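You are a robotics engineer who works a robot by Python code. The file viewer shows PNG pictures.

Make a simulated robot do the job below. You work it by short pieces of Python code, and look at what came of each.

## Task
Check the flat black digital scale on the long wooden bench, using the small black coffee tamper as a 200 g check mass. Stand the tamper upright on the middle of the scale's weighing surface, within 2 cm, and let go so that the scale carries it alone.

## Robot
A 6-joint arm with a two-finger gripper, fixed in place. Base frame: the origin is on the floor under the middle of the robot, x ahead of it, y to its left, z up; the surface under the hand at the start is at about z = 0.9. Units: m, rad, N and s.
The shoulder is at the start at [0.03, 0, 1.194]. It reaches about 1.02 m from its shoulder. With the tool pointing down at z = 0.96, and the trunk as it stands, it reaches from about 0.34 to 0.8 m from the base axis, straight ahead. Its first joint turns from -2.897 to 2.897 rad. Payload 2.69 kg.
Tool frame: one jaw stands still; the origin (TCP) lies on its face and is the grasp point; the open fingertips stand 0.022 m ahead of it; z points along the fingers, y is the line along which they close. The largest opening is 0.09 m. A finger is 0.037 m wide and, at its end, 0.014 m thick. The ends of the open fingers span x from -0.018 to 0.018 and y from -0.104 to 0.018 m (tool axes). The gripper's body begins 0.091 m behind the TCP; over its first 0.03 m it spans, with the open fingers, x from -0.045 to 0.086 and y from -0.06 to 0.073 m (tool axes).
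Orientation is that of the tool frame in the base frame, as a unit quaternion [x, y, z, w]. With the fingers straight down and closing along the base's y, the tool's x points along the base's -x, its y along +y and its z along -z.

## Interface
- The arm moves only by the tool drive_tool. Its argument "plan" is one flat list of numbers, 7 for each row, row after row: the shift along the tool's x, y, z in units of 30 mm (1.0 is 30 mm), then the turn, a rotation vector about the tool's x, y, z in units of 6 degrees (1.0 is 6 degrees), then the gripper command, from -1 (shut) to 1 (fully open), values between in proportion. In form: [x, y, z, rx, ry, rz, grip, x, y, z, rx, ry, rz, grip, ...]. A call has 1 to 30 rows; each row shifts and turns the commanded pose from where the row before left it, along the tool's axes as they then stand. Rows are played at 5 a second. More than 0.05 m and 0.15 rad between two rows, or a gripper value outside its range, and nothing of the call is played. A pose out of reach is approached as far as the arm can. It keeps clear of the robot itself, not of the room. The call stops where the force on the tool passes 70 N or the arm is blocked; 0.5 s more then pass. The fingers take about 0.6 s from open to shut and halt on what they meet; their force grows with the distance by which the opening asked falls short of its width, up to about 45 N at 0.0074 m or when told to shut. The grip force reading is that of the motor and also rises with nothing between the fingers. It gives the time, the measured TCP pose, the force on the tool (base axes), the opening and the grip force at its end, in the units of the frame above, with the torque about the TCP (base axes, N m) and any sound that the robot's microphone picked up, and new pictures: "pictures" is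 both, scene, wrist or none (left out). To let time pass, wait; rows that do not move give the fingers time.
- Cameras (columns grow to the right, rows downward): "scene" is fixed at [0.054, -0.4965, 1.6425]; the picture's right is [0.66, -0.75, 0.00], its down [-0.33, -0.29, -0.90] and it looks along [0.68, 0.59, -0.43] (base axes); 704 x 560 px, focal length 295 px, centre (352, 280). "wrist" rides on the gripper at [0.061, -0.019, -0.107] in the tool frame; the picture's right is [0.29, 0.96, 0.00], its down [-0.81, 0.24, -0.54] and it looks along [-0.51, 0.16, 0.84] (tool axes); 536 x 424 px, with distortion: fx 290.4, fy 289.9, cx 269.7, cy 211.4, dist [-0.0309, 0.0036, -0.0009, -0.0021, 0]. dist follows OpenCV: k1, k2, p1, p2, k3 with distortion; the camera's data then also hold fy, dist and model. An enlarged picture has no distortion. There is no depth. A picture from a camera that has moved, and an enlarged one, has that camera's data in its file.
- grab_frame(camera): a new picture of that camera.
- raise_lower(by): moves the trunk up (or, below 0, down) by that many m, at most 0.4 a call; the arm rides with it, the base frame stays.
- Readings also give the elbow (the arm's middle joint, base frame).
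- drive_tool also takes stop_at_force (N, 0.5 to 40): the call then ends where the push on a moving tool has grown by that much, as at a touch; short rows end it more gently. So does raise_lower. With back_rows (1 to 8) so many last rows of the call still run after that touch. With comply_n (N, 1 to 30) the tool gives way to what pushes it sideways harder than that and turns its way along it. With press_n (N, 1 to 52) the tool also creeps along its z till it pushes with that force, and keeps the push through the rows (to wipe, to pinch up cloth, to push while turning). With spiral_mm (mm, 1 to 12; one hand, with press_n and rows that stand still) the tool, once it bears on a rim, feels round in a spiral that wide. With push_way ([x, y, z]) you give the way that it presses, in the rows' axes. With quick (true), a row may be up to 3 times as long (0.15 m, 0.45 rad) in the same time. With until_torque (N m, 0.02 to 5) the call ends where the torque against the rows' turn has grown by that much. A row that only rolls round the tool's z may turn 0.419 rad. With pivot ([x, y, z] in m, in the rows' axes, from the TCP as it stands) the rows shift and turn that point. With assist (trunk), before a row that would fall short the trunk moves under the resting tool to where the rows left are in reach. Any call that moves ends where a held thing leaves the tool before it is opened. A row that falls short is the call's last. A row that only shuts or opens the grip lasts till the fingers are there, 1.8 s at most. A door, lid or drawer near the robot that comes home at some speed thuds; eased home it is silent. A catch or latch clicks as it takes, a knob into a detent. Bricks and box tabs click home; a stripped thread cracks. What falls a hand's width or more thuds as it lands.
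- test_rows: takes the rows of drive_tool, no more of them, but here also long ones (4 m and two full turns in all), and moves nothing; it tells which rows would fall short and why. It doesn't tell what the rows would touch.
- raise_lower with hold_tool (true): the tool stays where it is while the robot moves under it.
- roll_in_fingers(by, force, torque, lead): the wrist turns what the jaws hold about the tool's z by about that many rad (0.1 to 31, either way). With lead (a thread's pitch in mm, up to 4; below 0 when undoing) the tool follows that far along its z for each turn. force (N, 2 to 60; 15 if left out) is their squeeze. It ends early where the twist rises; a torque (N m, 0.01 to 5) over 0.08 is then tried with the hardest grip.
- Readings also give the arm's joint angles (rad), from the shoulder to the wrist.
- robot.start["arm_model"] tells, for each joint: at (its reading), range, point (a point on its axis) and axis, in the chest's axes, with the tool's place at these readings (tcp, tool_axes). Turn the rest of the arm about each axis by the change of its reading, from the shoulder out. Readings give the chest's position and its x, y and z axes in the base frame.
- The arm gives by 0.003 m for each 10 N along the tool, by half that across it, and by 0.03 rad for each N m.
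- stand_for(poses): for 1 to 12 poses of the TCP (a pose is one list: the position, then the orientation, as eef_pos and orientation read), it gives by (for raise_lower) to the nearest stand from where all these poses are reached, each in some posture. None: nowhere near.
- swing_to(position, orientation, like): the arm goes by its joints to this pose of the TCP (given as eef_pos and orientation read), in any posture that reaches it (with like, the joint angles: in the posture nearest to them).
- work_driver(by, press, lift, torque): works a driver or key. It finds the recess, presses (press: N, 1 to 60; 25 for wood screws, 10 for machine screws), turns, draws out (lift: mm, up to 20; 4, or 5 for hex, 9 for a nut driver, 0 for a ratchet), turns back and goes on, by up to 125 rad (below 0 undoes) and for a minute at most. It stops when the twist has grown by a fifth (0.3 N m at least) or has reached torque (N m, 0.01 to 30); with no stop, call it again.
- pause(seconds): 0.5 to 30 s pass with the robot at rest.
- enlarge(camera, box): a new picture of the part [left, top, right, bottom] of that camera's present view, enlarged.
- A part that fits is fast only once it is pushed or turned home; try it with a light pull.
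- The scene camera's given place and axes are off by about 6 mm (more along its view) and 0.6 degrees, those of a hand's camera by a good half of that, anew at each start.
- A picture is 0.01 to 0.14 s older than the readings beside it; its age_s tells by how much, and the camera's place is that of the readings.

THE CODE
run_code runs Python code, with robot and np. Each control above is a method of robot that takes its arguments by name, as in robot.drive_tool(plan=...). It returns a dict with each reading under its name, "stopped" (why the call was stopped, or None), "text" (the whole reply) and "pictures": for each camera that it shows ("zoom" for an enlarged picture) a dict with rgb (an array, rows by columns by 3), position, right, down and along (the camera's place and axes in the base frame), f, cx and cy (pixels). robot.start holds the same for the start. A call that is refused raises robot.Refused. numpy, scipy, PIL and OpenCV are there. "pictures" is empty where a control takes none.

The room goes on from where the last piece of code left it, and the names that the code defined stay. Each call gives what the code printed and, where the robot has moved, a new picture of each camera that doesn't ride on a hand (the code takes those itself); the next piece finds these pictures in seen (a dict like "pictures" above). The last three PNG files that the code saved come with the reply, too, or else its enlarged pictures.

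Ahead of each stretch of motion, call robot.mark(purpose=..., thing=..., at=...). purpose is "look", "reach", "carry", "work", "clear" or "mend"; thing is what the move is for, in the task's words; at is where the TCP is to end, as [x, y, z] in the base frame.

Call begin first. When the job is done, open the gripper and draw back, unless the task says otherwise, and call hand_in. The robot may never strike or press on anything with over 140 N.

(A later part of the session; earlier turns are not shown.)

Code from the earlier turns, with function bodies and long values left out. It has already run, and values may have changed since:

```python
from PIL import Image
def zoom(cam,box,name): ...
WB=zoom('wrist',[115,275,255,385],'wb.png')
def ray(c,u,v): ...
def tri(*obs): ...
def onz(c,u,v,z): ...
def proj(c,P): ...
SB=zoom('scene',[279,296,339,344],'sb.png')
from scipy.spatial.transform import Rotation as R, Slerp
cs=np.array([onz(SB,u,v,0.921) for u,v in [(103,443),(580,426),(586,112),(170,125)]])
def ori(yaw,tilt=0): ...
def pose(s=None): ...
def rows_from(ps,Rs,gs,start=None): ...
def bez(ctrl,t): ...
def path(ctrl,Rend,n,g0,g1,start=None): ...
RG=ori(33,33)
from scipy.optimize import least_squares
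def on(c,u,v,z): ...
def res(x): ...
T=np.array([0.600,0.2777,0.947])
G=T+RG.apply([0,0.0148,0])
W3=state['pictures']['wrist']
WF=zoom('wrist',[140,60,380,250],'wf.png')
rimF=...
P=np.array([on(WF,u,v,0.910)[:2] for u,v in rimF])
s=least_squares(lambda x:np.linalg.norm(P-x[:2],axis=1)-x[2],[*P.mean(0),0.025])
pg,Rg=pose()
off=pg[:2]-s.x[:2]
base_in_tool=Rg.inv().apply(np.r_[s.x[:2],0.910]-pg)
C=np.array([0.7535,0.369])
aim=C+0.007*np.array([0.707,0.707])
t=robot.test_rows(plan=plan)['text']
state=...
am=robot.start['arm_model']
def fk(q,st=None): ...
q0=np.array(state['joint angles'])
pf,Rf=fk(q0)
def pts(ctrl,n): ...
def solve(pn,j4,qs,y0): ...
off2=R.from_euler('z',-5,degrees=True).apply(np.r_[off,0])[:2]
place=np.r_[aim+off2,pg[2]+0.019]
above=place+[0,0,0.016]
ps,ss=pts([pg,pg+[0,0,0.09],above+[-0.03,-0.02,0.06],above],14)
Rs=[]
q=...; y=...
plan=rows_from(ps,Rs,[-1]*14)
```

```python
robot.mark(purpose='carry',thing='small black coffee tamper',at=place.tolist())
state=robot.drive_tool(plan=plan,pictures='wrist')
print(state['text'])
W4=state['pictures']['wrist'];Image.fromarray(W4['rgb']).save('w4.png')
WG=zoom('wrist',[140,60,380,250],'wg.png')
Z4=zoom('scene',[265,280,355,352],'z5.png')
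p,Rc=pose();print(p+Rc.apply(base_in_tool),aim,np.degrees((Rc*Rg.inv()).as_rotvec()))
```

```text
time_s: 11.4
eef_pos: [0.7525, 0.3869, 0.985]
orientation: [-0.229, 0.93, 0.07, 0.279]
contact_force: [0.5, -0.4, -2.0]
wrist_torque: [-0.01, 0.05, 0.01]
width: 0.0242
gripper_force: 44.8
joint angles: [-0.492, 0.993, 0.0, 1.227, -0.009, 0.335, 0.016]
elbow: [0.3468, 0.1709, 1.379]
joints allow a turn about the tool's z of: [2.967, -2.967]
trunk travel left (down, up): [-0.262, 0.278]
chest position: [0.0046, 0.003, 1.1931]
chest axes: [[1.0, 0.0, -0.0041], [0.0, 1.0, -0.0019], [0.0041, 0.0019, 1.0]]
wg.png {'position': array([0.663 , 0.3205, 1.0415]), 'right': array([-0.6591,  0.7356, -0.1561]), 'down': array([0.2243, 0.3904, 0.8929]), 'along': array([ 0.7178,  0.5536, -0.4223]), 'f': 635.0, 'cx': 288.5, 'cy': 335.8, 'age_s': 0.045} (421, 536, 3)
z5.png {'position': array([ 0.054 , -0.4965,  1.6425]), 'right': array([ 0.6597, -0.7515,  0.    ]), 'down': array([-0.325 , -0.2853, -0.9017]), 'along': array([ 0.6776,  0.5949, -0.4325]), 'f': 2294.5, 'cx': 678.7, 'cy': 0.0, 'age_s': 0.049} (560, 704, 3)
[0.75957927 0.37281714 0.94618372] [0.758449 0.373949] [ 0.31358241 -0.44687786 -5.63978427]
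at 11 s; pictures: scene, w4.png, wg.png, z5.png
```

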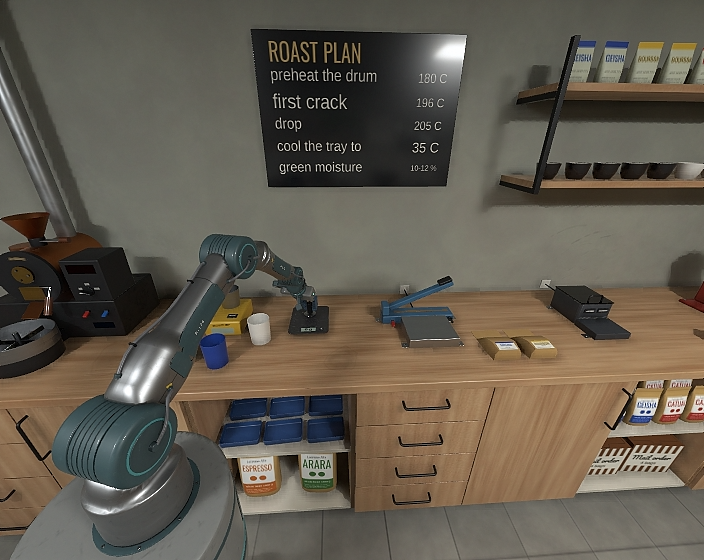

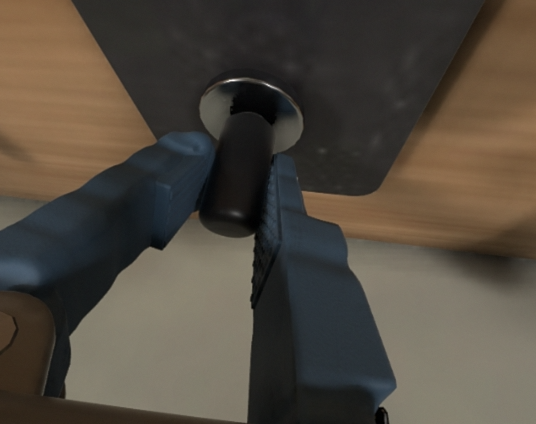

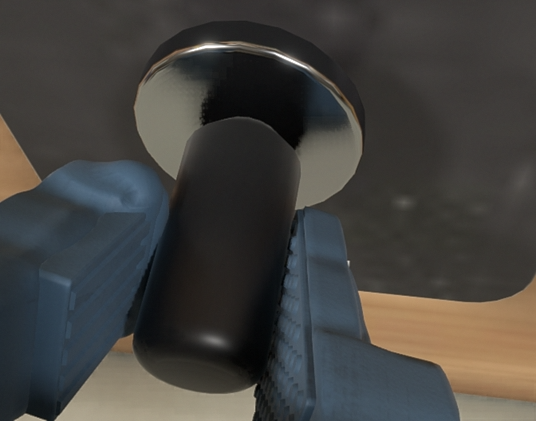

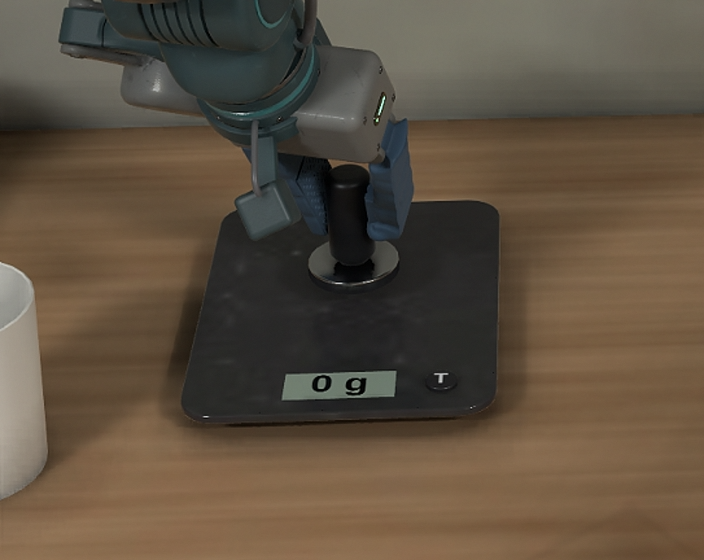

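```python
e=onz(Z4,353.5,262,0.9475)[:2]-cs.mean(0)[:2];print('offset from plate centre by scene',e)
assert np.linalg.norm(e)<0.012
Rp=R.from_euler('z',-5.4,degrees=True)*Rg
xy=aim-Rp.apply(base_in_tool)[:2]
plan=rows_from([np.r_[xy,z] for z in (0.980,0.975,0.972,0.970,0.9685,0.967,0.9655,0.964,0.9625)],[Rp]*9,[-1]*9)
robot.mark(purpose='carry',thing='small black coffee tamper',at=[*map(float,xy),0.967])
state=robot.drive_tool(plan=plan,stop_at_force=3,pictures='wrist')
print(state['text'])
Image.fromarray(state['pictures']['wrist']['rgb']).save('w5.png')
Z5=zoom('scene',[265,280,355,352],'z6.png')
```

```text
offset from plate centre by scene [ 0.00165 -0.0029 ]
time_s: 13.6
eef_pos: [0.7514, 0.3884, 0.9677]
orientation: [-0.234, 0.931, 0.07, 0.272]
contact_force: [-0.5, -0.3, -1.1]
wrist_torque: [0.01, 0.01, -0.03]
width: 0.0242
gripper_force: 44.9
joint angles: [-0.494, 1.025, 0.0, 1.211, 0.002, 0.333, 0.0]
elbow: [0.3537, 0.1737, 1.3693]
joints allow a turn about the tool's z of: [2.967, -2.967]
trunk travel left (down, up): [-0.262, 0.278]
chest position: [0.0043, 0.0029, 1.1931]
chest axes: [[1.0, 0.0, -0.0038], [0.0, 1.0, -0.0018], [0.0038, 0.0018, 1.0]]
stopped in row 8: the force on the tool changed by as much as was asked; the commanded pose now lies on the row's line, as far along as the tool got
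z6.png {'position': array([ 0.054 , -0.4965,  1.6425]), 'right': array([ 0.6597, -0.7515,  0.    ]), 'down': array([-0.325 , -0.2853, -0.9017]), 'along': array([ 0.6776,  0.5949, -0.4325]), 'f': 2294.5, 'cx': 678.7, 'cy': 0.0, 'age_s': 0.027} (560, 704, 3)
at 14 s; pictures: scene, w5.png, z6.png
```

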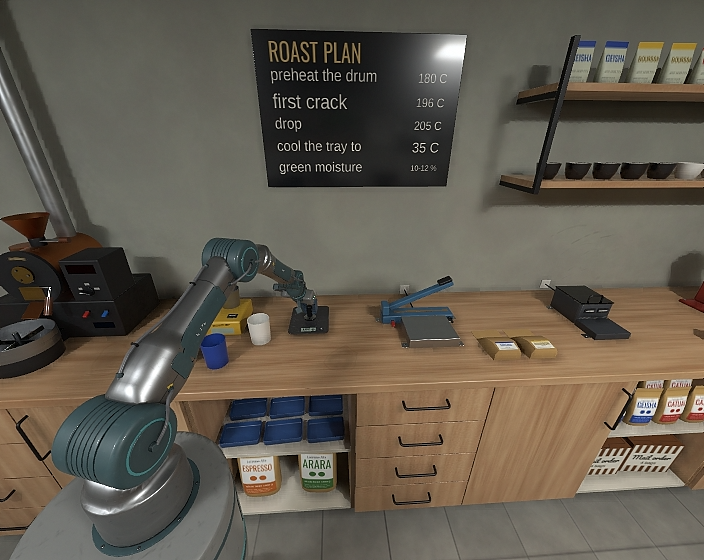

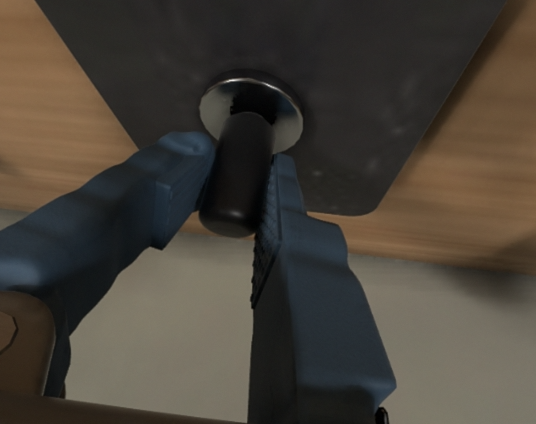

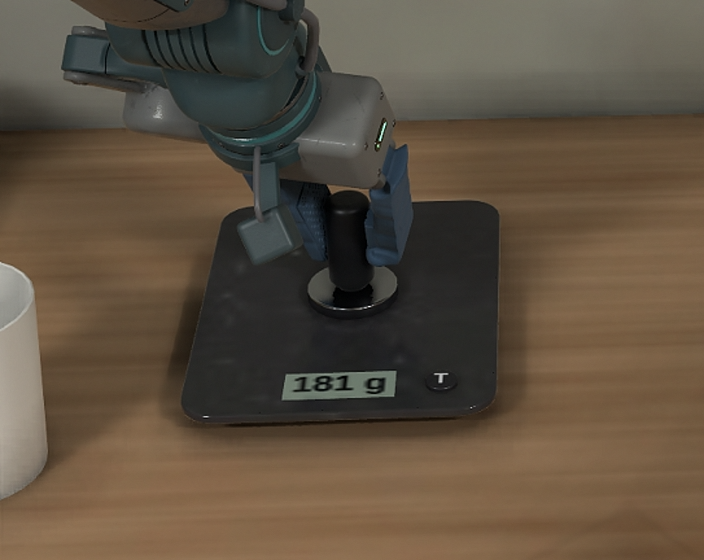

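```python
p,Rc=pose()
p1=p+Rc.apply([0,0.005,0])
end=p+Rc.apply([0,0.008,-0.10])+[0,0,0.04]
plan=[0,0,0,0,0,0,0.1]+rows_from([p1],[Rc],[0.3])+path([p1+Rc.apply([0,0.004,-0.04]),end],Rc,7,0.4,1,start=(p1,Rc))
t=robot.test_rows(plan=plan)['text'];print(t,end)
if 'every row' in t:
    robot.mark(purpose='clear',thing='small black coffee tamper',at=end.tolist())
    state=robot.drive_tool(plan=plan,pictures='wrist')
    print(state['text'])
    W6=state['pictures']['wrist'];Image.fromarray(W6['rgb']).save('w6.png')
    Z6=zoom('scene',[279,296,339,344],'z7.png')
```

```text
every row is in reach [0.7002598  0.36969261 1.09195387]
time_s: 16.0
eef_pos: [0.6977, 0.3697, 1.0911]
orientation: [-0.235, 0.932, 0.066, 0.268]
contact_force: [0.3, 0.1, -0.2]
wrist_torque: [-0.02, -0.01, -0.01]
width: 0.0886
gripper_force: 0.0
joint angles: [-0.51, 0.728, 0.0, 1.431, -0.028, 0.417, 0.038]
elbow: [0.2936, 0.1454, 1.4686]
joints allow a turn about the tool's z of: [2.967, -2.967]
trunk travel left (down, up): [-0.262, 0.278]
chest position: [0.0037, 0.0022, 1.1935]
chest axes: [[1.0, 0.0, -0.0034], [0.0, 1.0, -0.0016], [0.0034, 0.0016, 1.0]]
z7.png {'position': array([ 0.054 , -0.4965,  1.6425]), 'right': array([ 0.6597, -0.7515,  0.    ]), 'down': array([-0.325 , -0.2853, -0.9017]), 'along': array([ 0.6776,  0.5949, -0.4325]), 'f': 3441.7, 'cx': 853.7, 'cy': -186.7, 'age_s': 0.046} (560, 704, 3)
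at 16 s; pictures: scene, w6.png, z7.png
```

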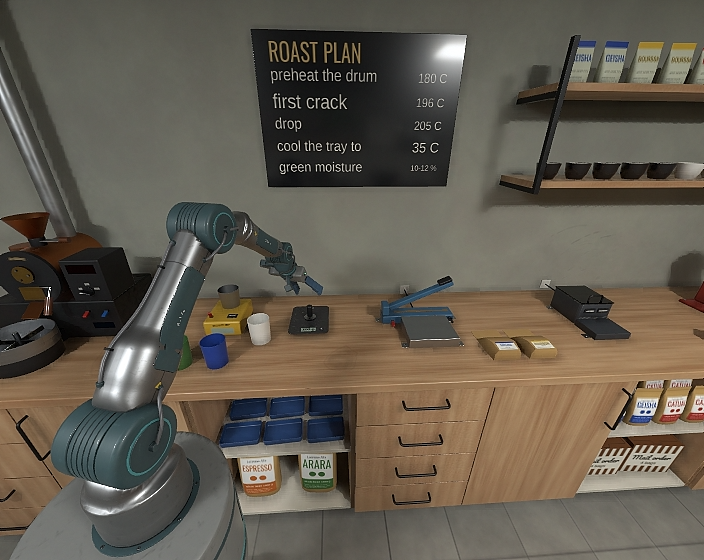

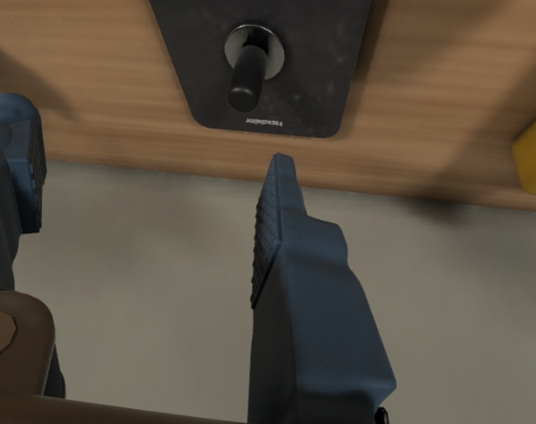

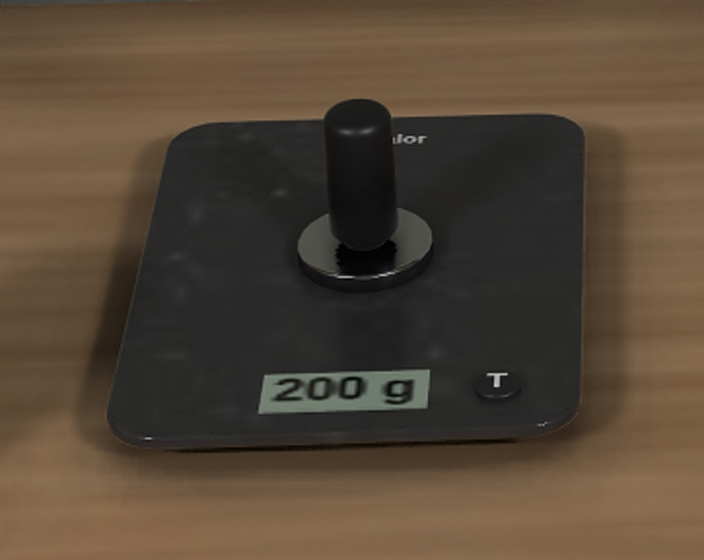

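```python
e=onz(Z6,365,242,0.930)[:2]-cs.mean(0)[:2]
print('scene offset',e,'back',e@[.707,.707],'left',e@[-.707,.707])
b=onz(W6,254.5,52,0.929);print('wrist',b,b[:2]-C)
A=onz(W6,215,128,0.920);B=onz(W6,320,138,0.920);d=(B-A)[:2];d/=np.linalg.norm(d);print('to back edge',abs(d[0]*(b-A)[1]-d[1]*(b-A)[0]))
for a_,b_ in (((150,2),(191,113)),((371,2),(340,125))):
    A=onz(W6,*a_,0.920);B=onz(W6,*b_,0.920);d=(B-A)[:2];d/=np.linalg.norm(d);print('to side',abs(d[0]*(b-A)[1]-d[1]*(b-A)[0]))
_=zoom('scene',[140,230,480,400],'z8.png')
```

```text
scene offset [0.00235 0.0001 ] back 0.0017321500000000837 left -0.001590750000000021
wrist [0.7591 0.3728 0.929 ] [0.0056 0.0038]
to back edge 0.1062970784617915
to side 0.08210303751059517
to side 0.08435923887270821
z8.png {'position': array([ 0.054 , -0.4965,  1.6425]), 'right': array([ 0.6597, -0.7515,  0.    ]), 'down': array([-0.325 , -0.2853, -0.9017]), 'along': array([ 0.6776,  0.5949, -0.4325]), 'f': 610.8, 'cx': 439.0, 'cy': 207.5, 'age_s': 0.046} (560, 704, 3)
at 16 s; pictures: z8.png
```

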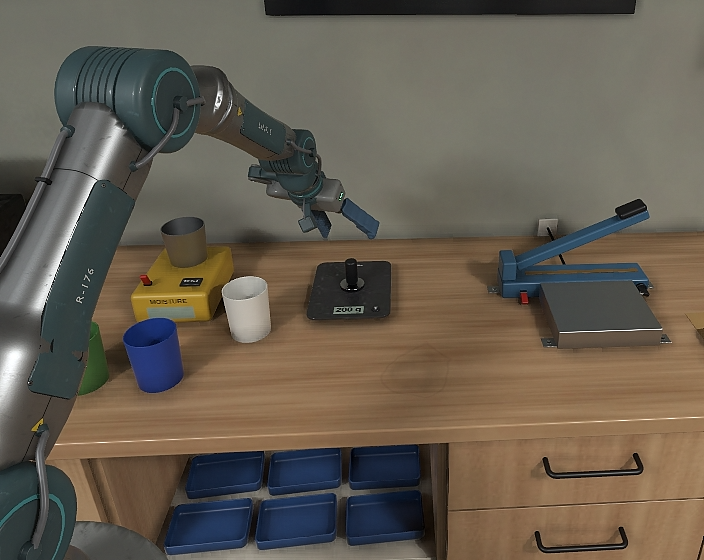

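```python
import cv2
def rect(c,cen,z):
    g=np.arange(-0.13,0.13,0.0005);X,Y=np.meshgrid(g[50:-50],-g)
    P=np.stack([cen[0]+.707*X+.707*Y,cen[1]-.707*X+.707*Y,np.full_like(X,z)],-1)
    u,v=proj(c,P)
    im=cv2.remap(c['rgb'],u.astype('f4'),v.astype('f4'),cv2.INTER_LINEAR).astype(float)
    return np.clip((im-20)*4,0,255).astype('u1')
Image.fromarray(np.hstack([rect(SB,cs.mean(0),0.921),rect(WB,C,0.920),rect(Z6,cs.mean(0),0.921)])).save('rect.png')
```

```text
at 16 s; pictures: rect.png
```

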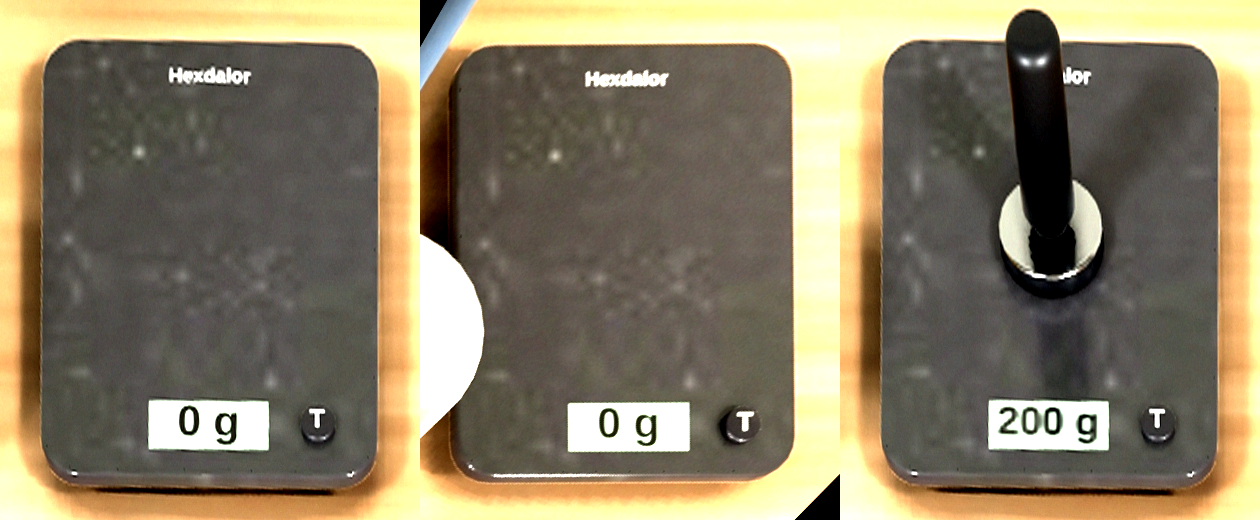

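Request:
hand_in()

```text
Handed in.
```

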